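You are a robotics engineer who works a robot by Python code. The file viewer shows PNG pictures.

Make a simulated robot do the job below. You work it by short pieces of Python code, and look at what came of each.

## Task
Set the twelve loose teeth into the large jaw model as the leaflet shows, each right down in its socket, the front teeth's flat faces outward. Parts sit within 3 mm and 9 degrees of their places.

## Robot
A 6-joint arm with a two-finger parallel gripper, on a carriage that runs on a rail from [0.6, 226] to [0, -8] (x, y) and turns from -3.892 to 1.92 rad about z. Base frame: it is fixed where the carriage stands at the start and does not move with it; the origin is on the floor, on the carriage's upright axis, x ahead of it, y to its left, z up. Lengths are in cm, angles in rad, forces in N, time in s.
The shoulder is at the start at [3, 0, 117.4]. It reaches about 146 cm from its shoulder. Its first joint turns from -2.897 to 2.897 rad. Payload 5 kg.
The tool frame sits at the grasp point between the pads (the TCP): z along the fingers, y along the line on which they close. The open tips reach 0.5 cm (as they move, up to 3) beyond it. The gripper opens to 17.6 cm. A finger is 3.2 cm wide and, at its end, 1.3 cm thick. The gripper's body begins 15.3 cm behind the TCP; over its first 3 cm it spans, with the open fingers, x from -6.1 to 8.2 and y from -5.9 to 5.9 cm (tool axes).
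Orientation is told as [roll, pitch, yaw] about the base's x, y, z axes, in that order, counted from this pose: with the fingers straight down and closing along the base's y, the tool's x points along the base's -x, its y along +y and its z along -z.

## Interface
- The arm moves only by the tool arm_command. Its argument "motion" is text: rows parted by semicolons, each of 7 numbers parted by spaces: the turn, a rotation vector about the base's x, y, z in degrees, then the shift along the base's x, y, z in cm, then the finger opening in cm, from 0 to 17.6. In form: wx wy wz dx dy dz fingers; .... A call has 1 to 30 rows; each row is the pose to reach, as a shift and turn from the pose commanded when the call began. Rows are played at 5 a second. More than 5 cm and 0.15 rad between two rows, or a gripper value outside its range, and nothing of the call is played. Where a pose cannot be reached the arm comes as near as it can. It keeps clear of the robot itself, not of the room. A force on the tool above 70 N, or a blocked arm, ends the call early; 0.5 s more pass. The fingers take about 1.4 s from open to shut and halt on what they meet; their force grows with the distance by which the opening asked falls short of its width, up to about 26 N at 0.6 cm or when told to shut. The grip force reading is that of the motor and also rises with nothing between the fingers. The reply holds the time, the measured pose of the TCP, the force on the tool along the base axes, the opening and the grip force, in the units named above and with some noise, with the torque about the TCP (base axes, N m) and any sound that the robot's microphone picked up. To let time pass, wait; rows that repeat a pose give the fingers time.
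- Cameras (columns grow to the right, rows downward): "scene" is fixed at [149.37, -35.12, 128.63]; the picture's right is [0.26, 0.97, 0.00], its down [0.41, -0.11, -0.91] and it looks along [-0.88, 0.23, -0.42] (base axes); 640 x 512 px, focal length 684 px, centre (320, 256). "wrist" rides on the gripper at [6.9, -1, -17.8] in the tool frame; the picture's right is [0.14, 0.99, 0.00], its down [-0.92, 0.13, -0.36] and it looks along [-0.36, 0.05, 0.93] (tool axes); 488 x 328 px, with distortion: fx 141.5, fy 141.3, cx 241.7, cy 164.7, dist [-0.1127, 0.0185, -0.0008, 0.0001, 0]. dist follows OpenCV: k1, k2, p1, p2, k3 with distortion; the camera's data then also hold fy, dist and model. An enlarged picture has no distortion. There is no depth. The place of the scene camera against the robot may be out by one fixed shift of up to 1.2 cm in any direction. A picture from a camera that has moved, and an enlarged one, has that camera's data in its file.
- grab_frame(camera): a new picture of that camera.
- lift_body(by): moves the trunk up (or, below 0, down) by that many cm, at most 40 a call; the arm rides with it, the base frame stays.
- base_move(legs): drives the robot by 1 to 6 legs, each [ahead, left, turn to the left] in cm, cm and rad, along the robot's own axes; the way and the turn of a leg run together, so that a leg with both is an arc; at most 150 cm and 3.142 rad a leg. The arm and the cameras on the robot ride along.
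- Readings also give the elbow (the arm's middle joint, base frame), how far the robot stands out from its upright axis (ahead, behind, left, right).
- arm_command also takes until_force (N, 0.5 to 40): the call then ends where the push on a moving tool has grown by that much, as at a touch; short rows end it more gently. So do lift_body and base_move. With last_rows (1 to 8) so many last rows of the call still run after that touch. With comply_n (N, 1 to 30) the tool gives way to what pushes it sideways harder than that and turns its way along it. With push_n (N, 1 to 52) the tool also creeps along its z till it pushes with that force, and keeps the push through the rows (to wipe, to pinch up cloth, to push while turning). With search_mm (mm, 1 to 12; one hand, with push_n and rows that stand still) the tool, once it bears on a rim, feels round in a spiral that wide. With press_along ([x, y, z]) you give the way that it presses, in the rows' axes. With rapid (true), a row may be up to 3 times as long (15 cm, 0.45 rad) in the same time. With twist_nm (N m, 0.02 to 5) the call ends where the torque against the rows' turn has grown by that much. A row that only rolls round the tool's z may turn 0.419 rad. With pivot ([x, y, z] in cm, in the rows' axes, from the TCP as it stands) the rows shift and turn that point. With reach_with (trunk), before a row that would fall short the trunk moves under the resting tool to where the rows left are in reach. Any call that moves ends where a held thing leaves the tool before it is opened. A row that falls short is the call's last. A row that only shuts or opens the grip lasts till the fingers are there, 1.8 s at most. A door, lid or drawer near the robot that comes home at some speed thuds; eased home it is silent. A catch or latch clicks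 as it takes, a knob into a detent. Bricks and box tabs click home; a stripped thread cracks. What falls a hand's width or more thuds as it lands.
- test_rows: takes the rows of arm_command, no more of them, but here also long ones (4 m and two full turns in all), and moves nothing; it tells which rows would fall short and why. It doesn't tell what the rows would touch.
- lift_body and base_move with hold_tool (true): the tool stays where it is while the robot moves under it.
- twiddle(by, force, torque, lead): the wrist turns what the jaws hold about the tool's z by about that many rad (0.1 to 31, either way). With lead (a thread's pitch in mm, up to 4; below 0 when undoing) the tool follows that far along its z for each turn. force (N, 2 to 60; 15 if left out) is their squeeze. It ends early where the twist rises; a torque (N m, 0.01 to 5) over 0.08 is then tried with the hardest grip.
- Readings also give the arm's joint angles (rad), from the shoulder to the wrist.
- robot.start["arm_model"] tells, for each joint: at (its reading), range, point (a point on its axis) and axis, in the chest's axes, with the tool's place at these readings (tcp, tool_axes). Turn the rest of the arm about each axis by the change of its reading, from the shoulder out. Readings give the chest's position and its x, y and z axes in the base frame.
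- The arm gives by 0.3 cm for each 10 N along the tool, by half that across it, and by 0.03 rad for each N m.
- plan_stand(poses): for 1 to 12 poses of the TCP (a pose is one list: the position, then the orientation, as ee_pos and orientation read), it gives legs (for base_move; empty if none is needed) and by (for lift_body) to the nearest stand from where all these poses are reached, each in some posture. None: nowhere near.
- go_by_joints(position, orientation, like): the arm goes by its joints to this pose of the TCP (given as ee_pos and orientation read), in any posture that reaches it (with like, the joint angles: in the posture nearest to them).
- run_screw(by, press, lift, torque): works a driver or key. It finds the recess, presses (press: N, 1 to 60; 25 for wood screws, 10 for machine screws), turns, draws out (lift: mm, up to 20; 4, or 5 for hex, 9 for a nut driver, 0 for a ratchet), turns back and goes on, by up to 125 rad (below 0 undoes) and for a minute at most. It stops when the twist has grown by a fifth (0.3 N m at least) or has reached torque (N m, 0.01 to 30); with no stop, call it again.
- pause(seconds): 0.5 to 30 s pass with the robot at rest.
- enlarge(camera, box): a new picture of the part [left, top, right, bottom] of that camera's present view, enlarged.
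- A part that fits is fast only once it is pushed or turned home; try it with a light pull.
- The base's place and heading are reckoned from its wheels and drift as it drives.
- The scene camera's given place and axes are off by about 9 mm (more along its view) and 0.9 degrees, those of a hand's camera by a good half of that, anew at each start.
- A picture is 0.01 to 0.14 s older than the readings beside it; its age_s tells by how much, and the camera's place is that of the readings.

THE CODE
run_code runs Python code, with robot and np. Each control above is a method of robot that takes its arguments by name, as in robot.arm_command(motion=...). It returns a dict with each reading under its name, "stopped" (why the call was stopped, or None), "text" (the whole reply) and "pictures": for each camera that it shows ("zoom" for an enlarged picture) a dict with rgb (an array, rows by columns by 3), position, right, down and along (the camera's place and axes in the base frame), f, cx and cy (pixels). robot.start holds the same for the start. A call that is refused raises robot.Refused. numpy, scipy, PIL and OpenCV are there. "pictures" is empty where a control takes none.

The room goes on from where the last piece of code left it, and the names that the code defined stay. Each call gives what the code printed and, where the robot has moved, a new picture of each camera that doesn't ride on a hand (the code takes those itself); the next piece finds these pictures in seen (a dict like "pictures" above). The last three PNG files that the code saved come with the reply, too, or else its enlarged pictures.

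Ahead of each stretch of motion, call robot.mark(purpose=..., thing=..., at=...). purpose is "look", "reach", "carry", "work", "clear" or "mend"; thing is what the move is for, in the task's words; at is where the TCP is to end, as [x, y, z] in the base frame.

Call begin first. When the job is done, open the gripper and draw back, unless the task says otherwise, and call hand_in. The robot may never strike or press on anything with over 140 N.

Request:
begin()

```text
The code runs in /workdir/runs/start0.
time_s: 0.0
ee_pos: [55.66, -31.86, 115.84]
orientation: [0.001, 0.001, -0.001]
ft_force: [0.3, 0.6, -0.1]
ft_torque: [0.02, 0.01, 0.0]
grip_width: 17.59
gripper_force: 0.1
joint angles: [0.545, 0.307, 0.0, 2.014, 0.0, 0.82, -0.545]
elbow: [23.63, -12.66, 177.93]
trunk travel left (down, up): [-14.1, 20.9]
robot x, y, heading: [-0.35, 0.31, 0.002]
stands out: [62.7, 24.7, 249.1, 43.8]
chest position: [-0.06, -0.04, 117.42]
chest axes: [[1.0, 0.0, 0.0], [0.0, 1.0, 0.0], [0.0, 0.0, 1.0]]
at 0 s; pictures: scene
```

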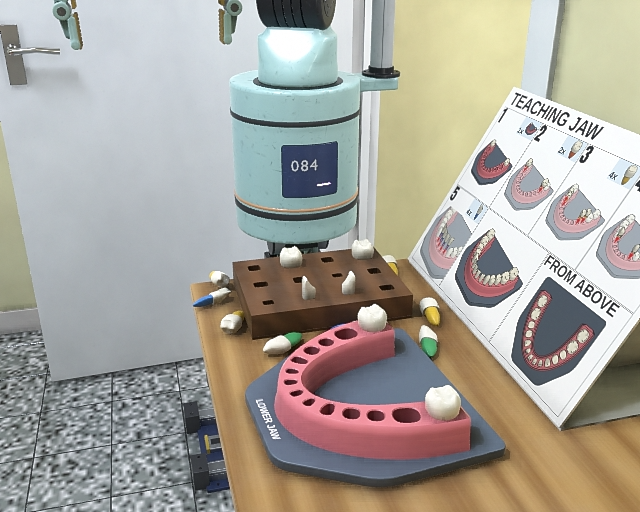

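```python
from PIL import Image
import os
print(robot.start.keys())
for k,v in robot.start.items():
    if k not in('pictures',): print(k,v)
def save(p,name):
    Image.fromarray(p['rgb']).save(name)
r=robot.enlarge(camera='scene',box=[410,80,640,310]); save(r['pictures']['zoom'],'a.png')
print({k:(v if k!='rgb' else v.shape) for k,v in r['pictures']['zoom'].items()})
r=robot.enlarge(camera='scene',box=[180,220,460,400]); save(r['pictures']['zoom'],'b.png')
r=robot.grab_frame(camera='wrist'); save(r['pictures']['wrist'],'c.png')
print({k:(v if k!='rgb' else v.shape) for k,v in r['pictures']['wrist'].items()})
```

```text
dict_keys(['stopped', 'text', 'time_s', 'ee_pos', 'orientation', 'ft_force', 'ft_torque', 'grip_width', 'gripper_force', 'joint angles', 'elbow', 'trunk travel left (down, up)', 'robot x, y, heading', 'stands out', 'chest position', 'chest axes', 'pictures', 'arm_model'])
stopped None
text time_s: 0.0
ee_pos: [55.66, -31.86, 115.84]
orientation: [0.001, 0.001, -0.001]
ft_force: [0.3, 0.6, -0.1]
ft_torque: [0.02, 0.01, 0.0]
grip_width: 17.59
gripper_force: 0.1
joint angles: [0.545, 0.307, 0.0, 2.014, 0.0, 0.82, -0.545]
elbow: [23.63, -12.66, 177.93]
trunk travel left (down, up): [-14.1, 20.9]
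robot x, y, heading: [-0.35, 0.31, 0.002]
stands out: [62.7, 24.7, 249.1, 43.8]
chest position: [-0.06, -0.04, 117.42]
chest axes: [[1.0, 0.0, 0.0], [0.0, 1.0, 0.0], [0.0, 0.0, 1.0]]
time_s 0.0
ee_pos [55.66, -31.86, 115.84]
orientation [0.001, 0.001, -0.001]
ft_force [0.3, 0.6, -0.1]
ft_torque [0.02, 0.01, 0.0]
grip_width 17.59
gripper_force 0.1
joint angles [0.545, 0.307, 0.0, 2.014, 0.0, 0.82, -0.545]
elbow [23.63, -12.66, 177.93]
trunk travel left (down, up) [-14.1, 20.9]
robot x, y, heading [-0.35, 0.31, 0.002]
stands out [62.7, 24.7, 249.1, 43.8]
chest position [-0.06, -0.04, 117.42]
chest axes [[1.0, 0.0, 0.0], [0.0, 1.0, 0.0], [0.0, 0.0, 1.0]]
arm_model {'at': [0.54507, 0.30788, 0.0, 2.01376, 0.0, 0.81996, -0.54507], 'range': [[-2.86234, 2.86234], [-1.46608, 2.05949], [0.0, 0.0], [0.03491, 2.56563], [-2.86234, 2.86234], [-2.00713, 2.00713], [-3.00197, 3.00197]], 'point': [[3.0, 0.0, -17.8], [3.0, 0.0, 0.0], [8.05, -3.06, 18.57], [23.5, -12.43, 60.54], [35.54, -19.73, 53.56], [55.54, -31.85, 31.74], [55.54, -31.85, 24.74]], 'axis': [[0.0, 0.0, -1.0], [0.5184, 0.8551, 0.0], [0.0, 0.0, 0.0], [0.5184, 0.8551, 0.0], [0.6252, -0.379, -0.6823], [0.5184, 0.8551, 0.0], [0.0, 0.0, -1.0]], 'slides': [False, False, False, False, False, False, False], 'tcp': [55.54, -31.85, -1.56], 'tool_axes': [[-1.0, -0.0001, 0.0], [-0.0001, 1.0, 0.0], [0.0, 0.0, -1.0]]}
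{'position': array([149.37, -35.12, 128.63]), 'right': array([0.2562, 0.9666, 0.    ]), 'down': array([ 0.4094, -0.1085, -0.9059]), 'along': array([-0.8756,  0.2321, -0.4236]), 'f': 1522.3, 'cx': -72.3, 'cy': 391.8, 'age_s': 0.055, 'rgb': (512, 640, 3)}
{'position': array([ 48.71, -32.79, 133.69]), 'right': array([-1.386e-01,  9.904e-01,  4.000e-04]), 'down': array([0.9238, 0.1291, 0.3606]), 'along': array([ 0.357 ,  0.0504, -0.9327]), 'f': 141.5, 'cx': 241.7, 'cy': 164.7, 'fy': 141.3, 'dist': array([-1.127e-01,  1.850e-02, -8.000e-04,  1.000e-04,  0.000e+00]), 'model': 'radial', 'age_s': 0.026, 'rgb': (328, 488, 3)}
at 0 s; pictures: a.png, b.png, c.png
```

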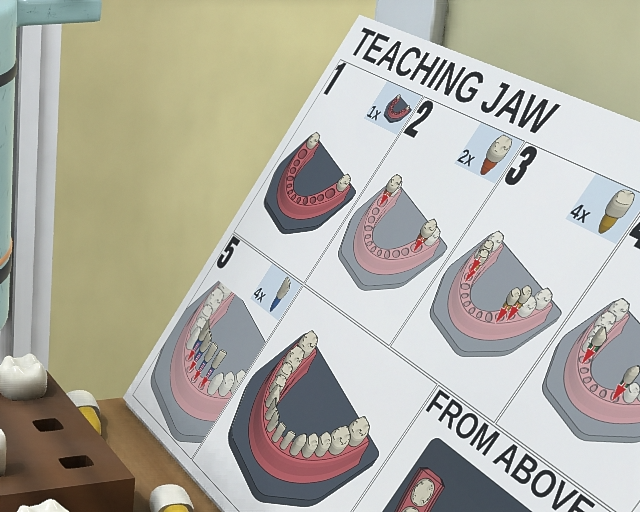

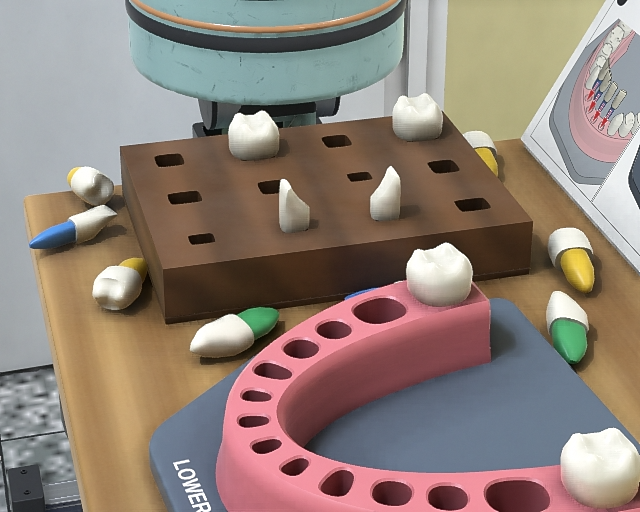

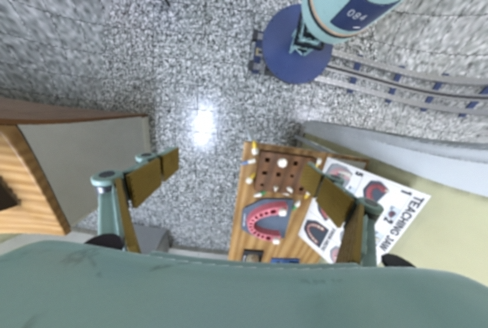

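```python
def zoom(cam,box,name):
    r=robot.enlarge(camera=cam,box=box); p=r['pictures']['zoom']; save(p,name); return p
p1=zoom('scene',[490,250,640,400],'a.png')
p2=zoom('scene',[410,180,540,320],'b.png')
p3=zoom('wrist',[220,130,340,270],'c.png')
print({k:(v if k!='rgb' else v.shape) for k,v in p3.items()})
```

```text
{'position': array([ 48.71, -32.79, 133.69]), 'right': array([-1.386e-01,  9.904e-01,  4.000e-04]), 'down': array([0.9238, 0.1291, 0.3606]), 'along': array([ 0.357 ,  0.0504, -0.9327]), 'f': 295.4, 'cx': 151.8, 'cy': 77.1, 'age_s': 0.026, 'rgb': (327, 488, 3)}
at 0 s; pictures: a.png, b.png, c.png
```

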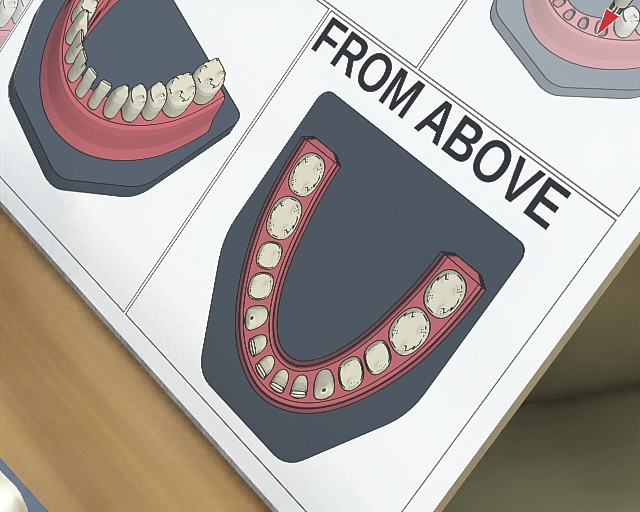

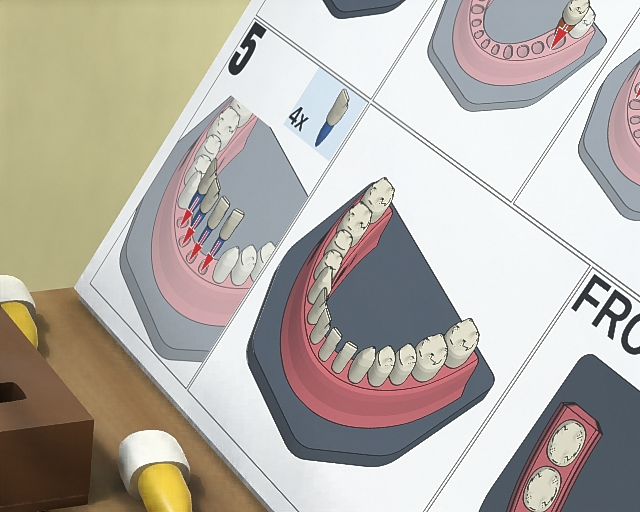

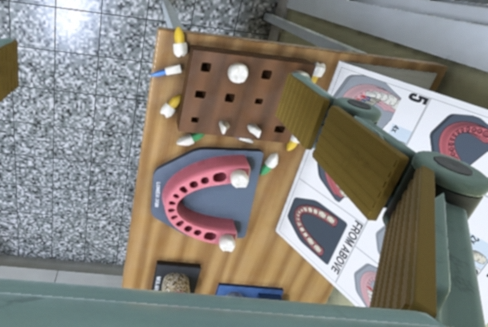

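```python
p1=zoom('scene',[265,325,372,411],'a.png')
p2=zoom('scene',[280,365,387,451],'b.png')
p3=zoom('scene',[365,365,472,451],'c.png')
```

```text
at 0 s; pictures: a.png, b.png, c.png
```

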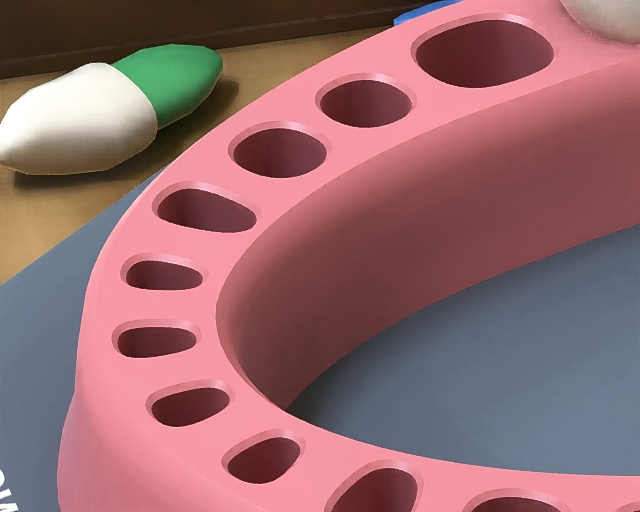

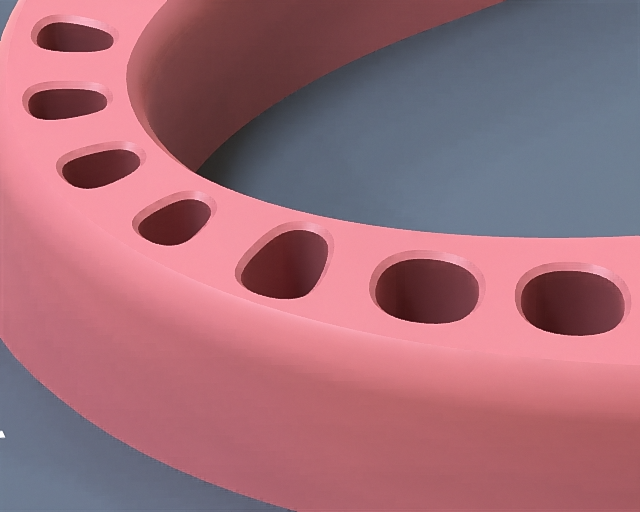

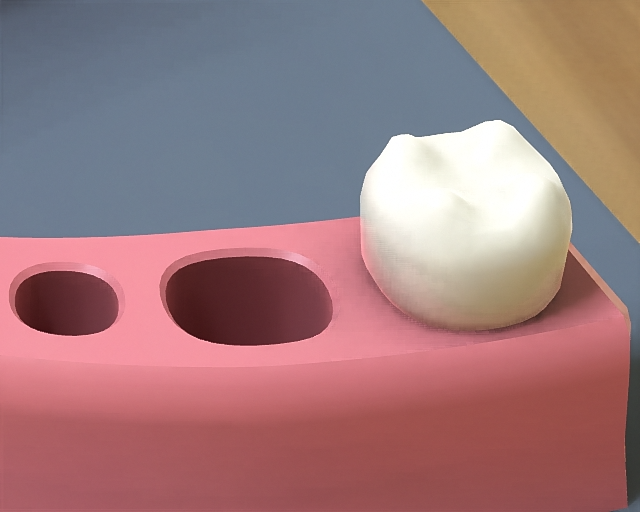

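```python
p1=zoom('scene',[505,290,612,376],'a.png')
p2=zoom('scene',[533,130,640,216],'b.png')
p3=zoom('scene',[533,180,640,266],'c.png')
```

```text
at 0 s; pictures: a.png, b.png, c.png
```

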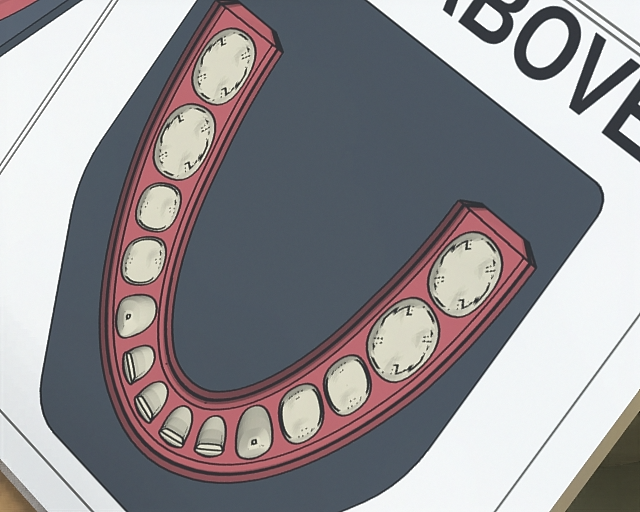

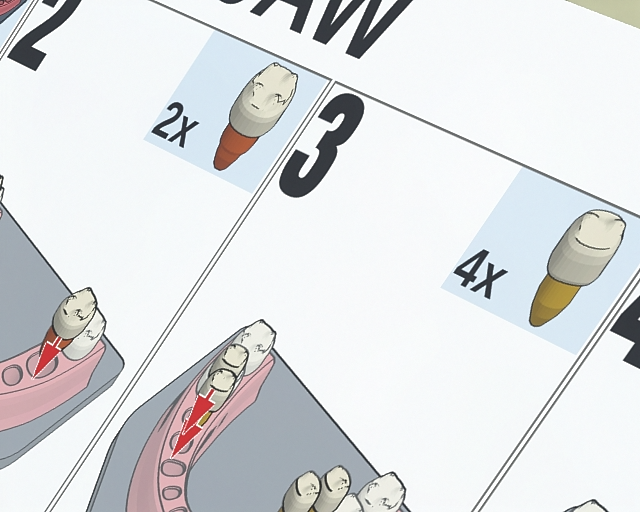

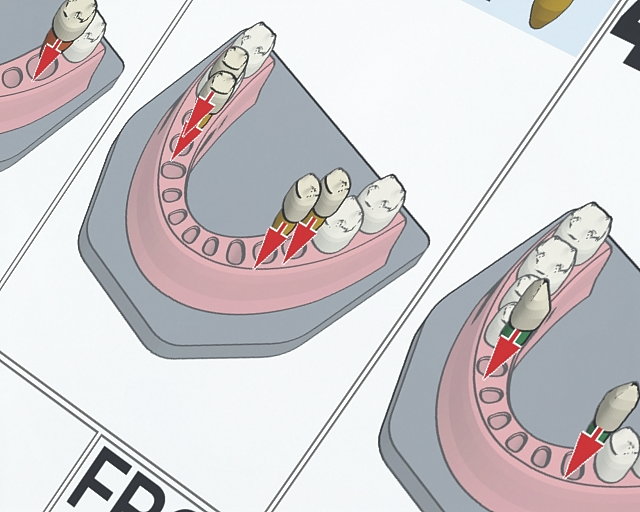

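```python
p1=zoom('scene',[185,260,292,346],'a.png')
p2=zoom('scene',[270,230,377,316],'b.png')
p3=zoom('scene',[350,280,457,366],'c.png')
```

```text
at 0 s; pictures: a.png, b.png, c.png
```

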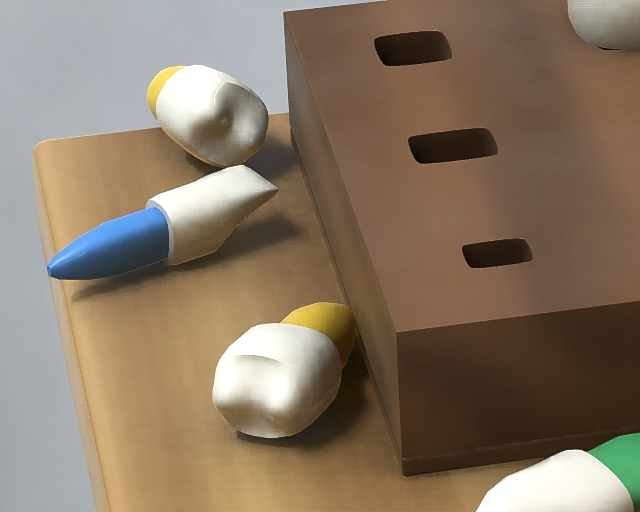

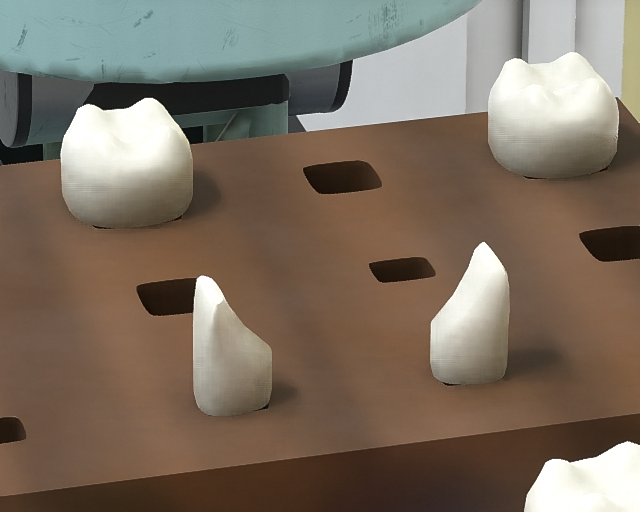

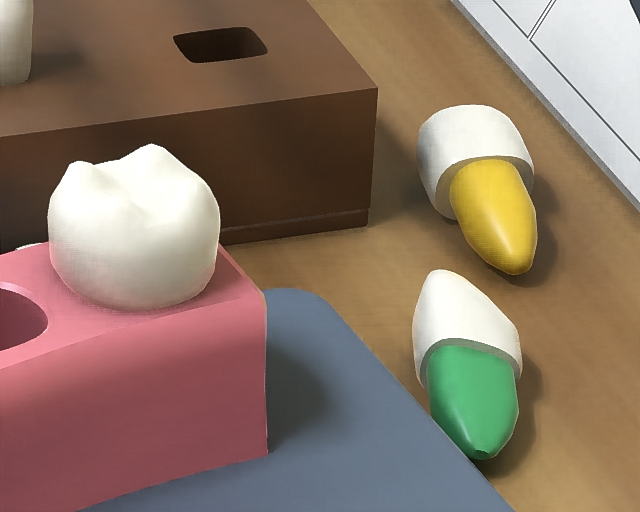

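```python
p1=zoom('wrist',[238,135,320,190],'a.png')
p2=zoom('wrist',[235,180,317,235],'b.png')
p3=zoom('wrist',[225,205,307,260],'c.png')
```

```text
at 0 s; pictures: a.png, b.png, c.png
```

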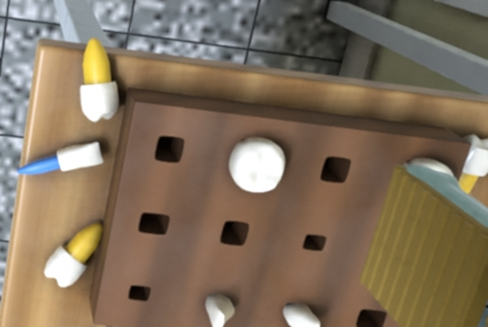

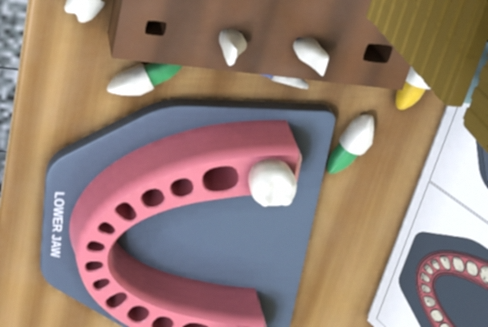

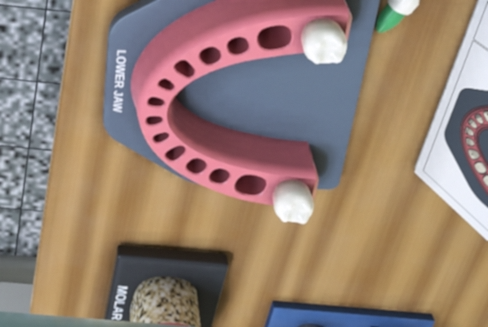

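```python
import cv2, pickle
from scipy.spatial.transform import Rotation as Rot
from scipy.optimize import least_squares
R0=np.diag([-1.,1,-1])
def toolR(ori): return Rot.from_euler('xyz',ori).as_matrix()@R0
def oriOf(R): return Rot.from_matrix(R@R0).as_euler('xyz')
def camR(p): return np.stack([p['right'],p['down'],p['along']],1)
def ray(p,u,v):
    d=camR(p)@np.array([(u-p['cx'])/p['f'],(v-p['cy'])/p['f'],1.]); return np.array(p['position'],float),d/np.linalg.norm(d)
def proj(p,X):
    X=np.asarray(X,float); c=(X-p['position'])@camR(p)
    return np.stack([p['cx']+p['f']*c[...,0]/c[...,2],p['cy']+p['f']*c[...,1]/c[...,2]],-1)
def onz(p,u,v,z):
    o,d=ray(p,u,v); return o+d*(z-o[2])/d[2]
def tri(obs):
    A=np.zeros((3,3));b=np.zeros(3);rs=[ray(*o) for o in obs]
    for o,d in rs:
        M=np.eye(3)-np.outer(d,d);A+=M;b+=M@o
    X=np.linalg.solve(A,b)
    return X,[round(float(np.linalg.norm(np.cross(X-o,d))),3) for o,d in rs]
def mosaic(cam,box,F=None):
    W,H=(107,86) if cam=='scene' else (82,55)
    FW,FH=(640,512) if cam=='scene' else (488,328)
    if F is None: F=4096. if cam=='scene' else 850.
    l,t,r_,b=box
    nx=max(1,int(np.ceil((r_-l-W)/(W*0.85)))+1); ny=max(1,int(np.ceil((b-t-H)/(H*0.85)))+1)
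    tiles=[];reads=[]
    for y in np.linspace(t,max(t,b-H),ny):
        for x in np.linspace(l,max(l,r_-W),nx):
            x0=int(min(max(0,round(x)),FW-W));y0=int(min(max(0,round(y)),FH-H))
            r=robot.enlarge(camera=cam,box=[x0,y0,x0+W,y0+H]); tiles.append(r['pictures']['zoom']); reads.append(r)
    ex=np.array([[(0-p['cx'])/p['f'],(0-p['cy'])/p['f'],(p['rgb'].shape[1]-p['cx'])/p['f'],(p['rgb'].shape[0]-p['cy'])/p['f']] for p in tiles])
    cx=-np.floor(ex[:,0].min()*F);cy=-np.floor(ex[:,1].min()*F)
    w=int(ex[:,2].max()*F+cx);h=int(ex[:,3].max()*F+cy)
    acc=np.zeros((h,w,3),np.float32);ws=np.zeros((h,w),np.float32)
    for p in tiles:
        s=F/p['f']; M=np.array([[s,0,cx-s*p['cx']],[0,s,cy-s*p['cy']]])
        hh,ww=p['rgb'].shape[:2]
        wt=np.outer(np.minimum(np.arange(hh),np.arange(hh)[::-1]).clip(0,20),np.minimum(np.arange(ww),np.arange(ww)[::-1]).clip(0,20)).astype(np.float32)
        wi=cv2.warpAffine(wt,M,(w,h)); acc+=cv2.warpAffine(p['rgb'].astype(np.float32),M,(w,h),flags=cv2.INTER_CUBIC,borderMode=cv2.BORDER_REPLICATE)*wi[...,None]; ws+=wi
    out=dict(rgb=(acc/np.maximum(ws,1e-6)[...,None]).clip(0,255).astype(np.uint8),f=F,cx=cx,cy=cy,cam=cam)
    for k in('position','right','down','along'): out[k]=np.mean([p[k] for p in tiles],0)
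    out['tiles']=[{k:v for k,v in p.items() if k!='rgb'} for p in tiles]
    out['read']={k:v for k,v in reads[-1].items() if k!='pictures'}
    return out
S0=mosaic('scene',[180,225,520,495]); W0=mosaic('wrist',[228,130,330,265])
print(S0['rgb'].shape,W0['rgb'].shape,S0['cx'],S0['cy'],W0['cx'],W0['cy'])
print(W0['read']); 
for t in W0['tiles']: print(t)
save(S0,'a.png');save(W0,'b.png')
```

```text
(1617, 2040, 3) (894, 717, 3) 841.0 186.0 106.0 221.0
{'stopped': None, 'text': '4.95 times; it has an f, cx and cy of its own', '4.95 times; it has an f, cx and cy of its own': ''}
{'position': array([ 48.71, -32.79, 133.69]), 'right': array([-1.386e-01,  9.904e-01,  4.000e-04]), 'down': array([0.9238, 0.1291, 0.3606]), 'along': array([ 0.357 ,  0.0504, -0.9327]), 'f': 815.5, 'cx': 80.2, 'cy': 206.5, 'age_s': 0.026}
{'position': array([ 48.71, -32.79, 133.69]), 'right': array([-1.386e-01,  9.904e-01,  4.000e-04]), 'down': array([0.9238, 0.1291, 0.3606]), 'along': array([ 0.357 ,  0.0504, -0.9327]), 'f': 796.5, 'cx': -35.7, 'cy': 206.2, 'age_s': 0.026}
{'position': array([ 48.71, -32.79, 133.69]), 'right': array([-1.386e-01,  9.904e-01,  4.000e-04]), 'down': array([0.9238, 0.1291, 0.3606]), 'along': array([ 0.357 ,  0.0504, -0.9327]), 'f': 796.5, 'cx': 81.1, 'cy': -30.0, 'age_s': 0.026}
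{'position': array([ 48.71, -32.79, 133.69]), 'right': array([-1.386e-01,  9.904e-01,  4.000e-04]), 'down': array([0.9238, 0.1291, 0.3606]), 'along': array([ 0.357 ,  0.0504, -0.9327]), 'f': 779.9, 'cx': -34.2, 'cy': -29.3, 'age_s': 0.026}
{'position': array([ 48.71, -32.79, 133.69]), 'right': array([-1.386e-01,  9.904e-01,  4.000e-04]), 'down': array([0.9238, 0.1291, 0.3606]), 'along': array([ 0.357 ,  0.0504, -0.9327]), 'f': 723.7, 'cx': 90.0, 'cy': -235.4, 'age_s': 0.026}
{'position': array([ 48.71, -32.79, 133.69]), 'right': array([-1.386e-01,  9.904e-01,  4.000e-04]), 'down': array([0.9238, 0.1291, 0.3606]), 'along': array([ 0.357 ,  0.0504, -0.9327]), 'f': 700.2, 'cx': -15.8, 'cy': -227.7, 'age_s': 0.026}
at 0 s; pictures: b.png
```

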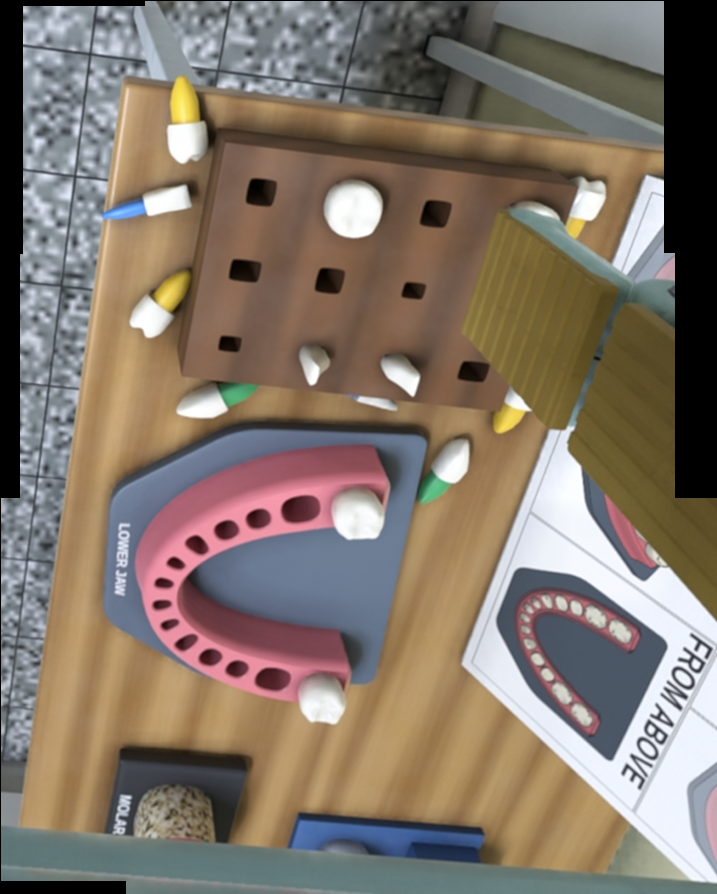

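View /workdir/runs/start0/a.png

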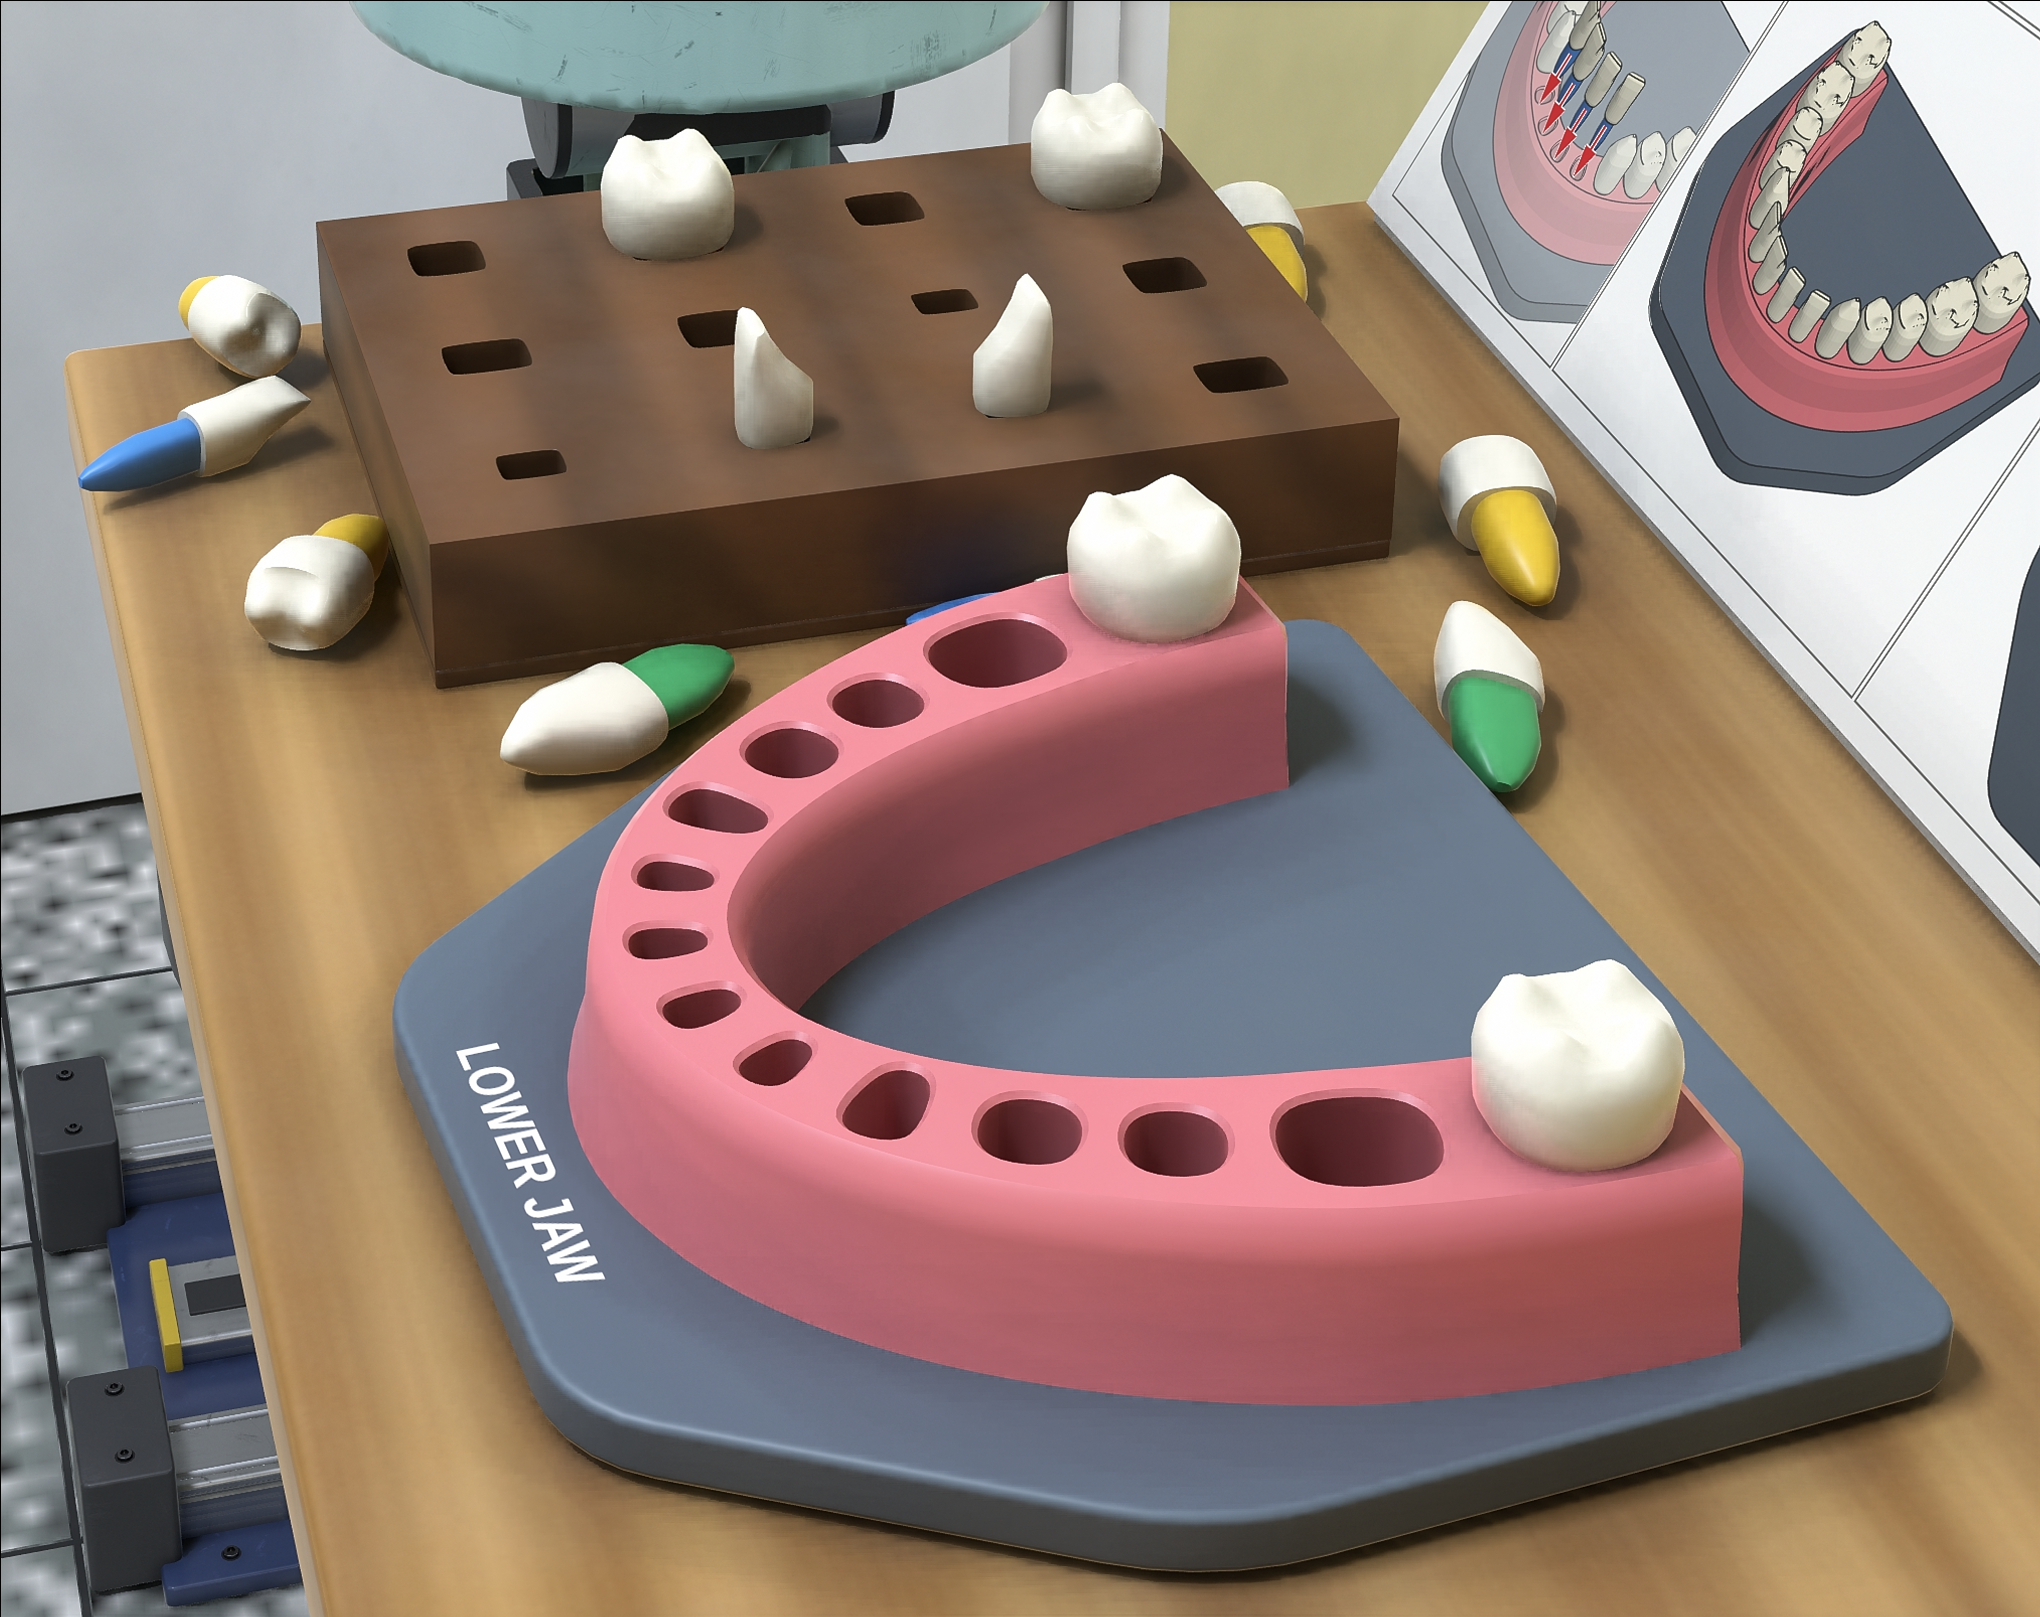

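```python
C={'H00':((446,258),(261,191)),'H02':((884,208),(435,213)),'H10':((486,356),(245,270)),'H12':((944,301),(413,290)),'H20':((531,464),(230,344)),'H23':((1240,374),(473,371)),
'K0':((317,222),(224,141)),'K1':((430,544),(183,375)),
'A6':((996,649),(301,509)),'A5':((879,700),(258,518)),'A4':((791,749),(227,529)),'A3':((718,807),(197,544)),'A2':((675,873),(175,563)),'A1':((667,939),(164,582)),
'B1':((701,1005),(162,604)),'B2':((775,1058),(170,624)),'B3':((886,1101),(186,642)),'B4':((1030,1127),(210,657)),'B5':((1176,1139),(237,668)),'B6':((1357,1137),(272,679)),
'tabcorner':((68,355),(125,79)),'inc_roottip':((82,481),(104,216)),'can1tip':((503,750),(178,410)),'can2root':((1503,785),(423,500)),'can2tip':((1460,606),(465,440)),'pm3root':((1540,598),(498,430)),
'molar1':((667,155),(353,210)),'molarA7':((1150,510),(358,517)),'molarB7':((1575,1000),(323,703))}
for k,(s,w) in C.items():
    X,e=tri([(S0,*s),(W0,*w)]); print(k,X.round(2),e)
print(robot.start['pictures'].keys())
r=robot.grab_frame(camera='scene'); print({k:v for k,v in r.items() if k!='pictures'})
SF=mosaic('scene',[30,0,260,86]); save(SF,'a.png')
WF=mosaic('wrist',[80,130,400,270],F=500); save(WF,'b.png'); print(WF['rgb'].shape,SF['rgb'].shape)
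```

```text
H00 [ 63.62 -21.73  86.49] [0.243, 0.243]
H02 [ 63.55 -11.15  86.47] [0.166, 0.166]
H10 [ 68.74 -21.69  86.48] [0.273, 0.273]
H12 [ 68.65 -11.1   86.44] [0.188, 0.188]
H20 [ 73.89 -21.64  86.48] [0.294, 0.294]
H23 [73.7  -5.74 86.4 ] [0.178, 0.178]
K0 [ 60.94 -24.41  86.49] [0.203, 0.203]
K1 [ 76.57 -24.22  86.4 ] [0.339, 0.339]
A6 [ 85.04 -14.74  87.44] [0.27, 0.27]
A5 [ 86.21 -17.41  87.42] [0.244, 0.244]
A4 [ 87.4  -19.36  87.42] [0.298, 0.298]
A3 [ 88.94 -21.12  87.43] [0.274, 0.274]
A2 [ 90.78 -22.33  87.43] [0.269, 0.269]
A1 [ 92.58 -22.84  87.39] [0.309, 0.309]
B1 [ 94.55 -22.68  87.39] [0.331, 0.331]
B2 [ 96.27 -21.83  87.41] [0.341, 0.341]
B3 [ 97.8  -20.39  87.4 ] [0.325, 0.325]
B4 [ 99.   -18.37  87.38] [0.291, 0.291]
B5 [ 99.82 -16.2   87.34] [0.288, 0.288]
B6 [100.52 -13.41  87.35] [0.27, 0.27]
tabcorner [ 58.95 -30.39  82.69] [0.221, 0.221]
inc_roottip [ 67.46 -30.62  83.84] [0.356, 0.356]
can1tip [ 80.79 -23.6   83.94] [0.315, 0.315]
can2root [86.2  -4.52 83.39] [0.246, 0.246]
can2tip [80.46 -3.19 83.92] [0.13, 0.13]
pm3root [79.66 -0.9  83.36] [0.21, 0.21]
molar1 [ 63.44 -16.56  88.38] [0.032, 0.032]
molarA7 [ 83.79 -11.45  89.24] [0.079, 0.079]
molarB7 [100.36  -9.89  89.15] [0.112, 0.112]
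dict_keys(['scene', 'wrist'])
{'stopped': None, 'text': 'taken', 'taken': ''}
(606, 1363, 3) (515, 1381, 3)
at 0 s; pictures: a.png, b.png
```

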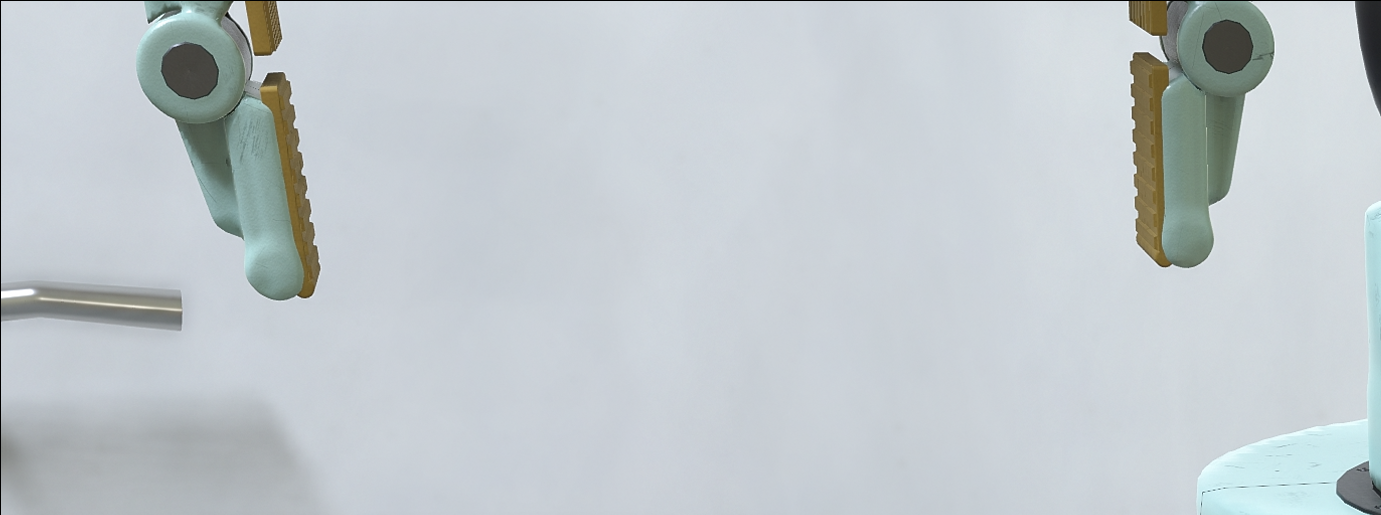

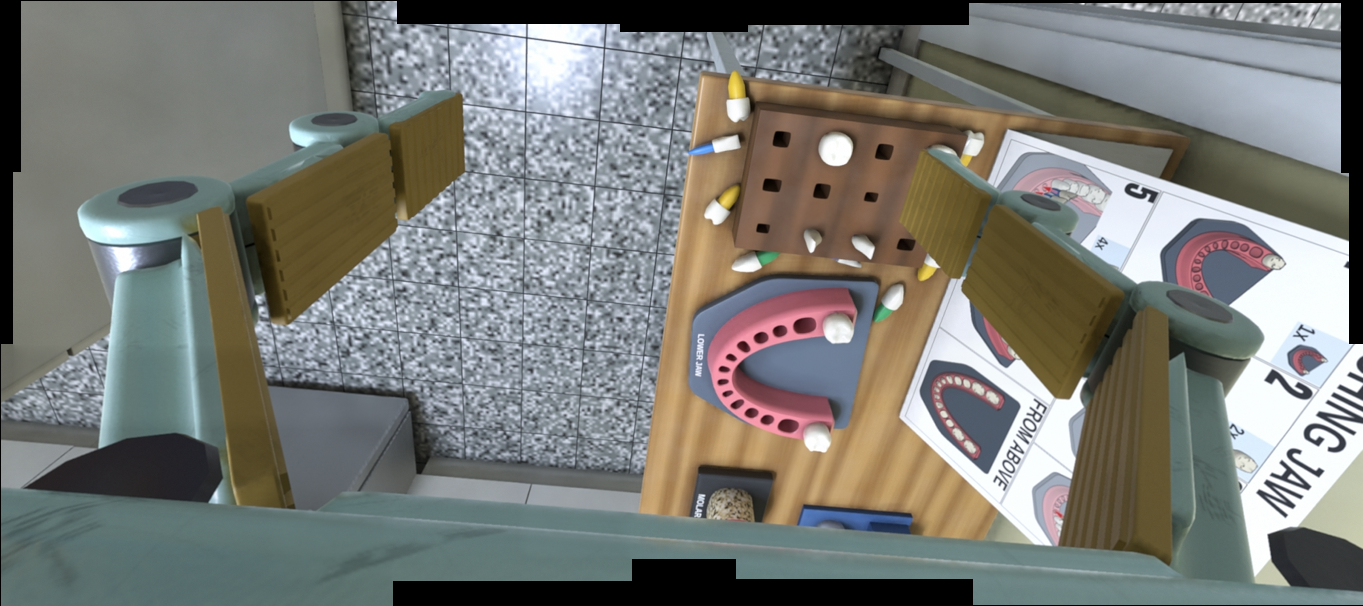

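```python
SC=robot.start['pictures']['scene']
a,e=tri([(S0,1368,212),(W0,645,178)]);print(a,e)
b,e=tri([(SC,560,430),(W0,463,663)]);print(b,e)
c,e=tri([(SC,454,194),(WF,1137,192)]);print('5',c,e)
d,e=tri([(SC,592,130),(WF,1240,510)]);print('W',d,e)
n=np.cross(b-a,d-a);n/=np.linalg.norm(n);print(n,(c-a)@n)
o,dd=ray(SC,514,87);print('top-left',o+dd*((a-o)@n)/(dd@n))
print('black box',onz(W0,122,748,84.5),onz(W0,250,760,84.5),'blue',onz(W0,297,815,84),onz(W0,483,830,84))
print('finger tips',tri([(SF,315,296),(WF,464,170)]),tri([(SF,1162,266),(WF,900,216)]))
print('finger tips far',tri([(SF,1138,240),(WF,922,152)]))
print('pad top',tri([(SF,1148,66),(WF,952,277)]),tri([(SF,1131,54),(WF,985,196)]))
WB=mosaic('wrist',[0,100,245,270],F=300); save(WB,'a.png')
```

```text
[60.47445997  2.65411308 83.27900897] [0.15, 0.15]
[101.6020373    3.21785904  82.93730234] [0.273, 0.273]
5 [61.84304942  8.64486989 93.97015743] [0.012, 0.012]
W [ 82.02006499  15.14193127 107.8653906 ] [0.465, 0.465]
[ 0.01596543 -0.89705211  0.4416363 ] -0.6305716058142554
top-left [ 63.25010471  15.6651682  109.60673594]
black box [113.02398573 -22.44834047  84.5       ] [112.94748352 -11.82394771  84.5       ] blue [119.6316664   -6.27607272  84.        ] [119.27646859  10.11936977  84.        ]
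finger tips (array([ 57.40310906, -40.80054023, 115.83075168]), [0.361, 0.361]) (array([ 56.82307792, -23.40642478, 115.96546556]), [0.194, 0.194])
finger tips far (array([ 54.00900597, -23.52368556, 116.17281813]), [0.232, 0.232])
pad top (array([ 56.77036269, -23.43433496, 120.12065604]), [0.234, 0.234]) (array([ 53.88370626, -23.41572816, 120.12010239]), [0.255, 0.255])
at 0 s; pictures: a.png
```

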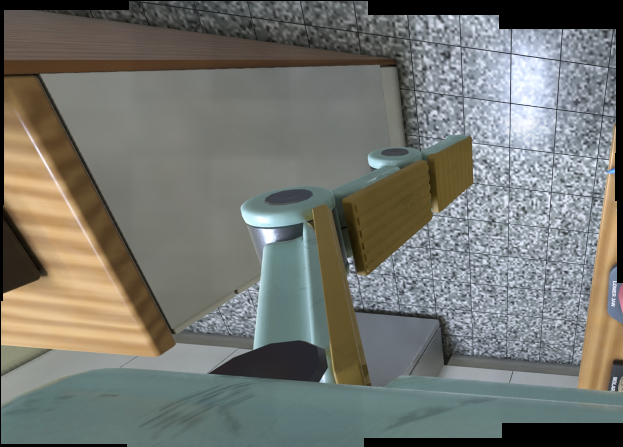

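```python
from scipy.spatial.transform import Slerp
class St: pass
st=St(); st.p=np.array(robot.start['ee_pos'],float); st.R=toolR([0,0,0]); st.g=17.6; st.last=robot.start; st.log=[]
def rows_of(poses):
    out=[]
    for p,R,g in poses:
        w=np.degrees(Rot.from_matrix(R@st.R.T).as_rotvec()); d=np.asarray(p)-st.p
        out.append(' '.join('%.3f'%x for x in [*w,*d,g]))
    return '; '.join(out)
def plan(wps,v=3.6,w=0.125,blend=0.35,ease=True):
    P=[st.p]+[np.asarray(x[0],float) for x in wps]; Rs=[st.R]+[x[1] for x in wps]; G=[st.g]+[x[2] for x in wps]
    T=[0]
    for i in range(1,len(P)):
        vi=wps[i-1][3] if len(wps[i-1])>3 else v
        T.append(T[-1]+max(np.linalg.norm(P[i]-P[i-1])/vi,Rot.from_matrix(Rs[i]@Rs[i-1].T).magnitude()/w,1e-3))
    T=np.array(T); sl=Slerp(T,Rot.from_matrix(Rs)); P=np.array(P)
    n=max(1,int(np.ceil(T[-1]+(1 if ease and T[-1]>1.5 else 0))))
    wt=np.ones(n)
    if ease and n>2: wt[0]=wt[-1]=0.5
    ts=np.minimum(np.cumsum(wt)/wt.sum()*T[-1],T[-1])
    f=lambda t:np.array([np.interp(t,T,P[:,k]) for k in range(3)])
    out=[]
    for t in ts:
        b=min(blend,t,T[-1]-t)
        out.append(((f(t-b)+f(t)+f(t+b))/3,sl(t).as_matrix(),float(np.interp(t,T,G))))
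    return out
def show(r):
    print('t',r.get('time_s'),'pos',r.get('ee_pos'),'ori',r.get('orientation'),'F',r.get('ft_force'),'M',r.get('ft_torque'),'w',r.get('grip_width'),'gf',r.get('gripper_force'),'stop',r['stopped'],'q',r.get('joint angles'))
    known={'stopped','text','time_s','ee_pos','orientation','ft_force','ft_torque','grip_width','gripper_force','joint angles','elbow','trunk travel left (down, up)','robot x, y, heading','stands out','chest position','chest axes','pictures'}
    for k,v in r.items():
        if k not in known: print('   ',k,v)
def play(poses,**kw):
    for i in range(0,len(poses),30):
        ch=poses[i:i+30]
        r=robot.arm_command(motion=rows_of(ch),**kw)
        st.last=r; st.log.append({k:v for k,v in r.items() if k!='pictures'})
        st.p,st.R,st.g=np.array(ch[-1][0],float),ch[-1][1],ch[-1][2]
        if r['stopped'] or 'push_n' in kw or 'comply_n' in kw or np.linalg.norm(st.p-r['ee_pos'])>0.6:
            st.p=np.array(r['ee_pos'],float); st.R=toolR(r['orientation']); print('(aim resynced)')
        show(r)
        if r['stopped']: break
    return r
def go(wps,v=3.6,w=0.125,blend=0.35,**kw): return play(plan(wps,v,w,blend),**kw)
def meas(): return np.array(st.last['ee_pos'],float),toolR(st.last['orientation'])
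VIEWS={}
def wview(name,box,F=None):
    m=mosaic('wrist',box,F); m['tcp'],m['R']=meas(); m['g']=st.last['grip_width']; VIEWS[name]=m; return m
def sview(name,box):
    m=mosaic('scene',box); m['tcp'],m['R']=meas(); m['g']=st.last['grip_width']; VIEWS[name]=m; return m
for n_,m in (('W0',W0),('WF',WF),('S0',S0),('SF',SF)):
    m['tcp'],m['R']=meas(); m['g']=17.59; VIEWS[n_]=m
robot.mark(purpose='reach',thing='first molar',at=[63.5,-16.5,90])
r=go([([61,-21.5,105],toolR([0,0,0]),9)])
print(r['text']); print(r['pictures'].keys())
W1=wview('W1',[195,120,365,275]); save(W1,'a.png'); print(W1['rgb'].shape,W1['tiles'][0],W1['tiles'][-1])
S1=sview('S1',[150,0,350,190]); save(S1,'b.png');print(S1['rgb'].shape)
```

```text
t 1.7 pos [60.8, -21.61, 104.96] ori [-0.006, 0.003, -0.003] F [-0.2, 0.1, 0.1] M [-0.03, -0.03, 0.0] w 9.04 gf 0.1 stop None q [0.353, 0.435, 0.0, 2.105, -0.012, 0.604, -0.339]
    joints allow a turn about the tool's z of [3.316, -2.618]
time_s: 1.7
ee_pos: [60.8, -21.61, 104.96]
orientation: [-0.006, 0.003, -0.003]
ft_force: [-0.2, 0.1, 0.1]
ft_torque: [-0.03, -0.03, 0.0]
grip_width: 9.04
gripper_force: 0.1
joint angles: [0.353, 0.435, 0.0, 2.105, -0.012, 0.604, -0.339]
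elbow: [32.36, -10.95, 174.46]
joints allow a turn about the tool's z of: [3.316, -2.618]
trunk travel left (down, up): [-14.1, 20.9]
robot x, y, heading: [-0.35, 0.31, 0.002]
stands out: [67.8, 24.7, 249.1, 31.0]
chest position: [-0.08, -0.05, 117.42]
chest axes: [[1.0, -0.0001, 0.0002], [0.0001, 1.0, 0.0001], [-0.0002, -0.0001, 1.0]]
dict_keys([])
(1085, 1215, 3) {'position': array([ 54.05, -22.45, 122.82]), 'right': array([-0.1344,  0.9909, -0.0062]), 'down': array([0.9246, 0.1277, 0.3589]), 'along': array([ 0.3565,  0.0425, -0.9333]), 'f': 823.7, 'cx': 278.3, 'cy': 266.4, 'age_s': 0.026} {'position': array([ 54.05, -22.45, 122.82]), 'right': array([-0.1344,  0.9909, -0.0062]), 'down': array([0.9246, 0.1277, 0.3589]), 'along': array([ 0.3565,  0.0425, -0.9333]), 'f': 635.3, 'cx': -176.2, 'cy': -255.7, 'age_s': 0.026}
(1138, 1201, 3)
at 2 s; pictures: scene, a.png, b.png
```

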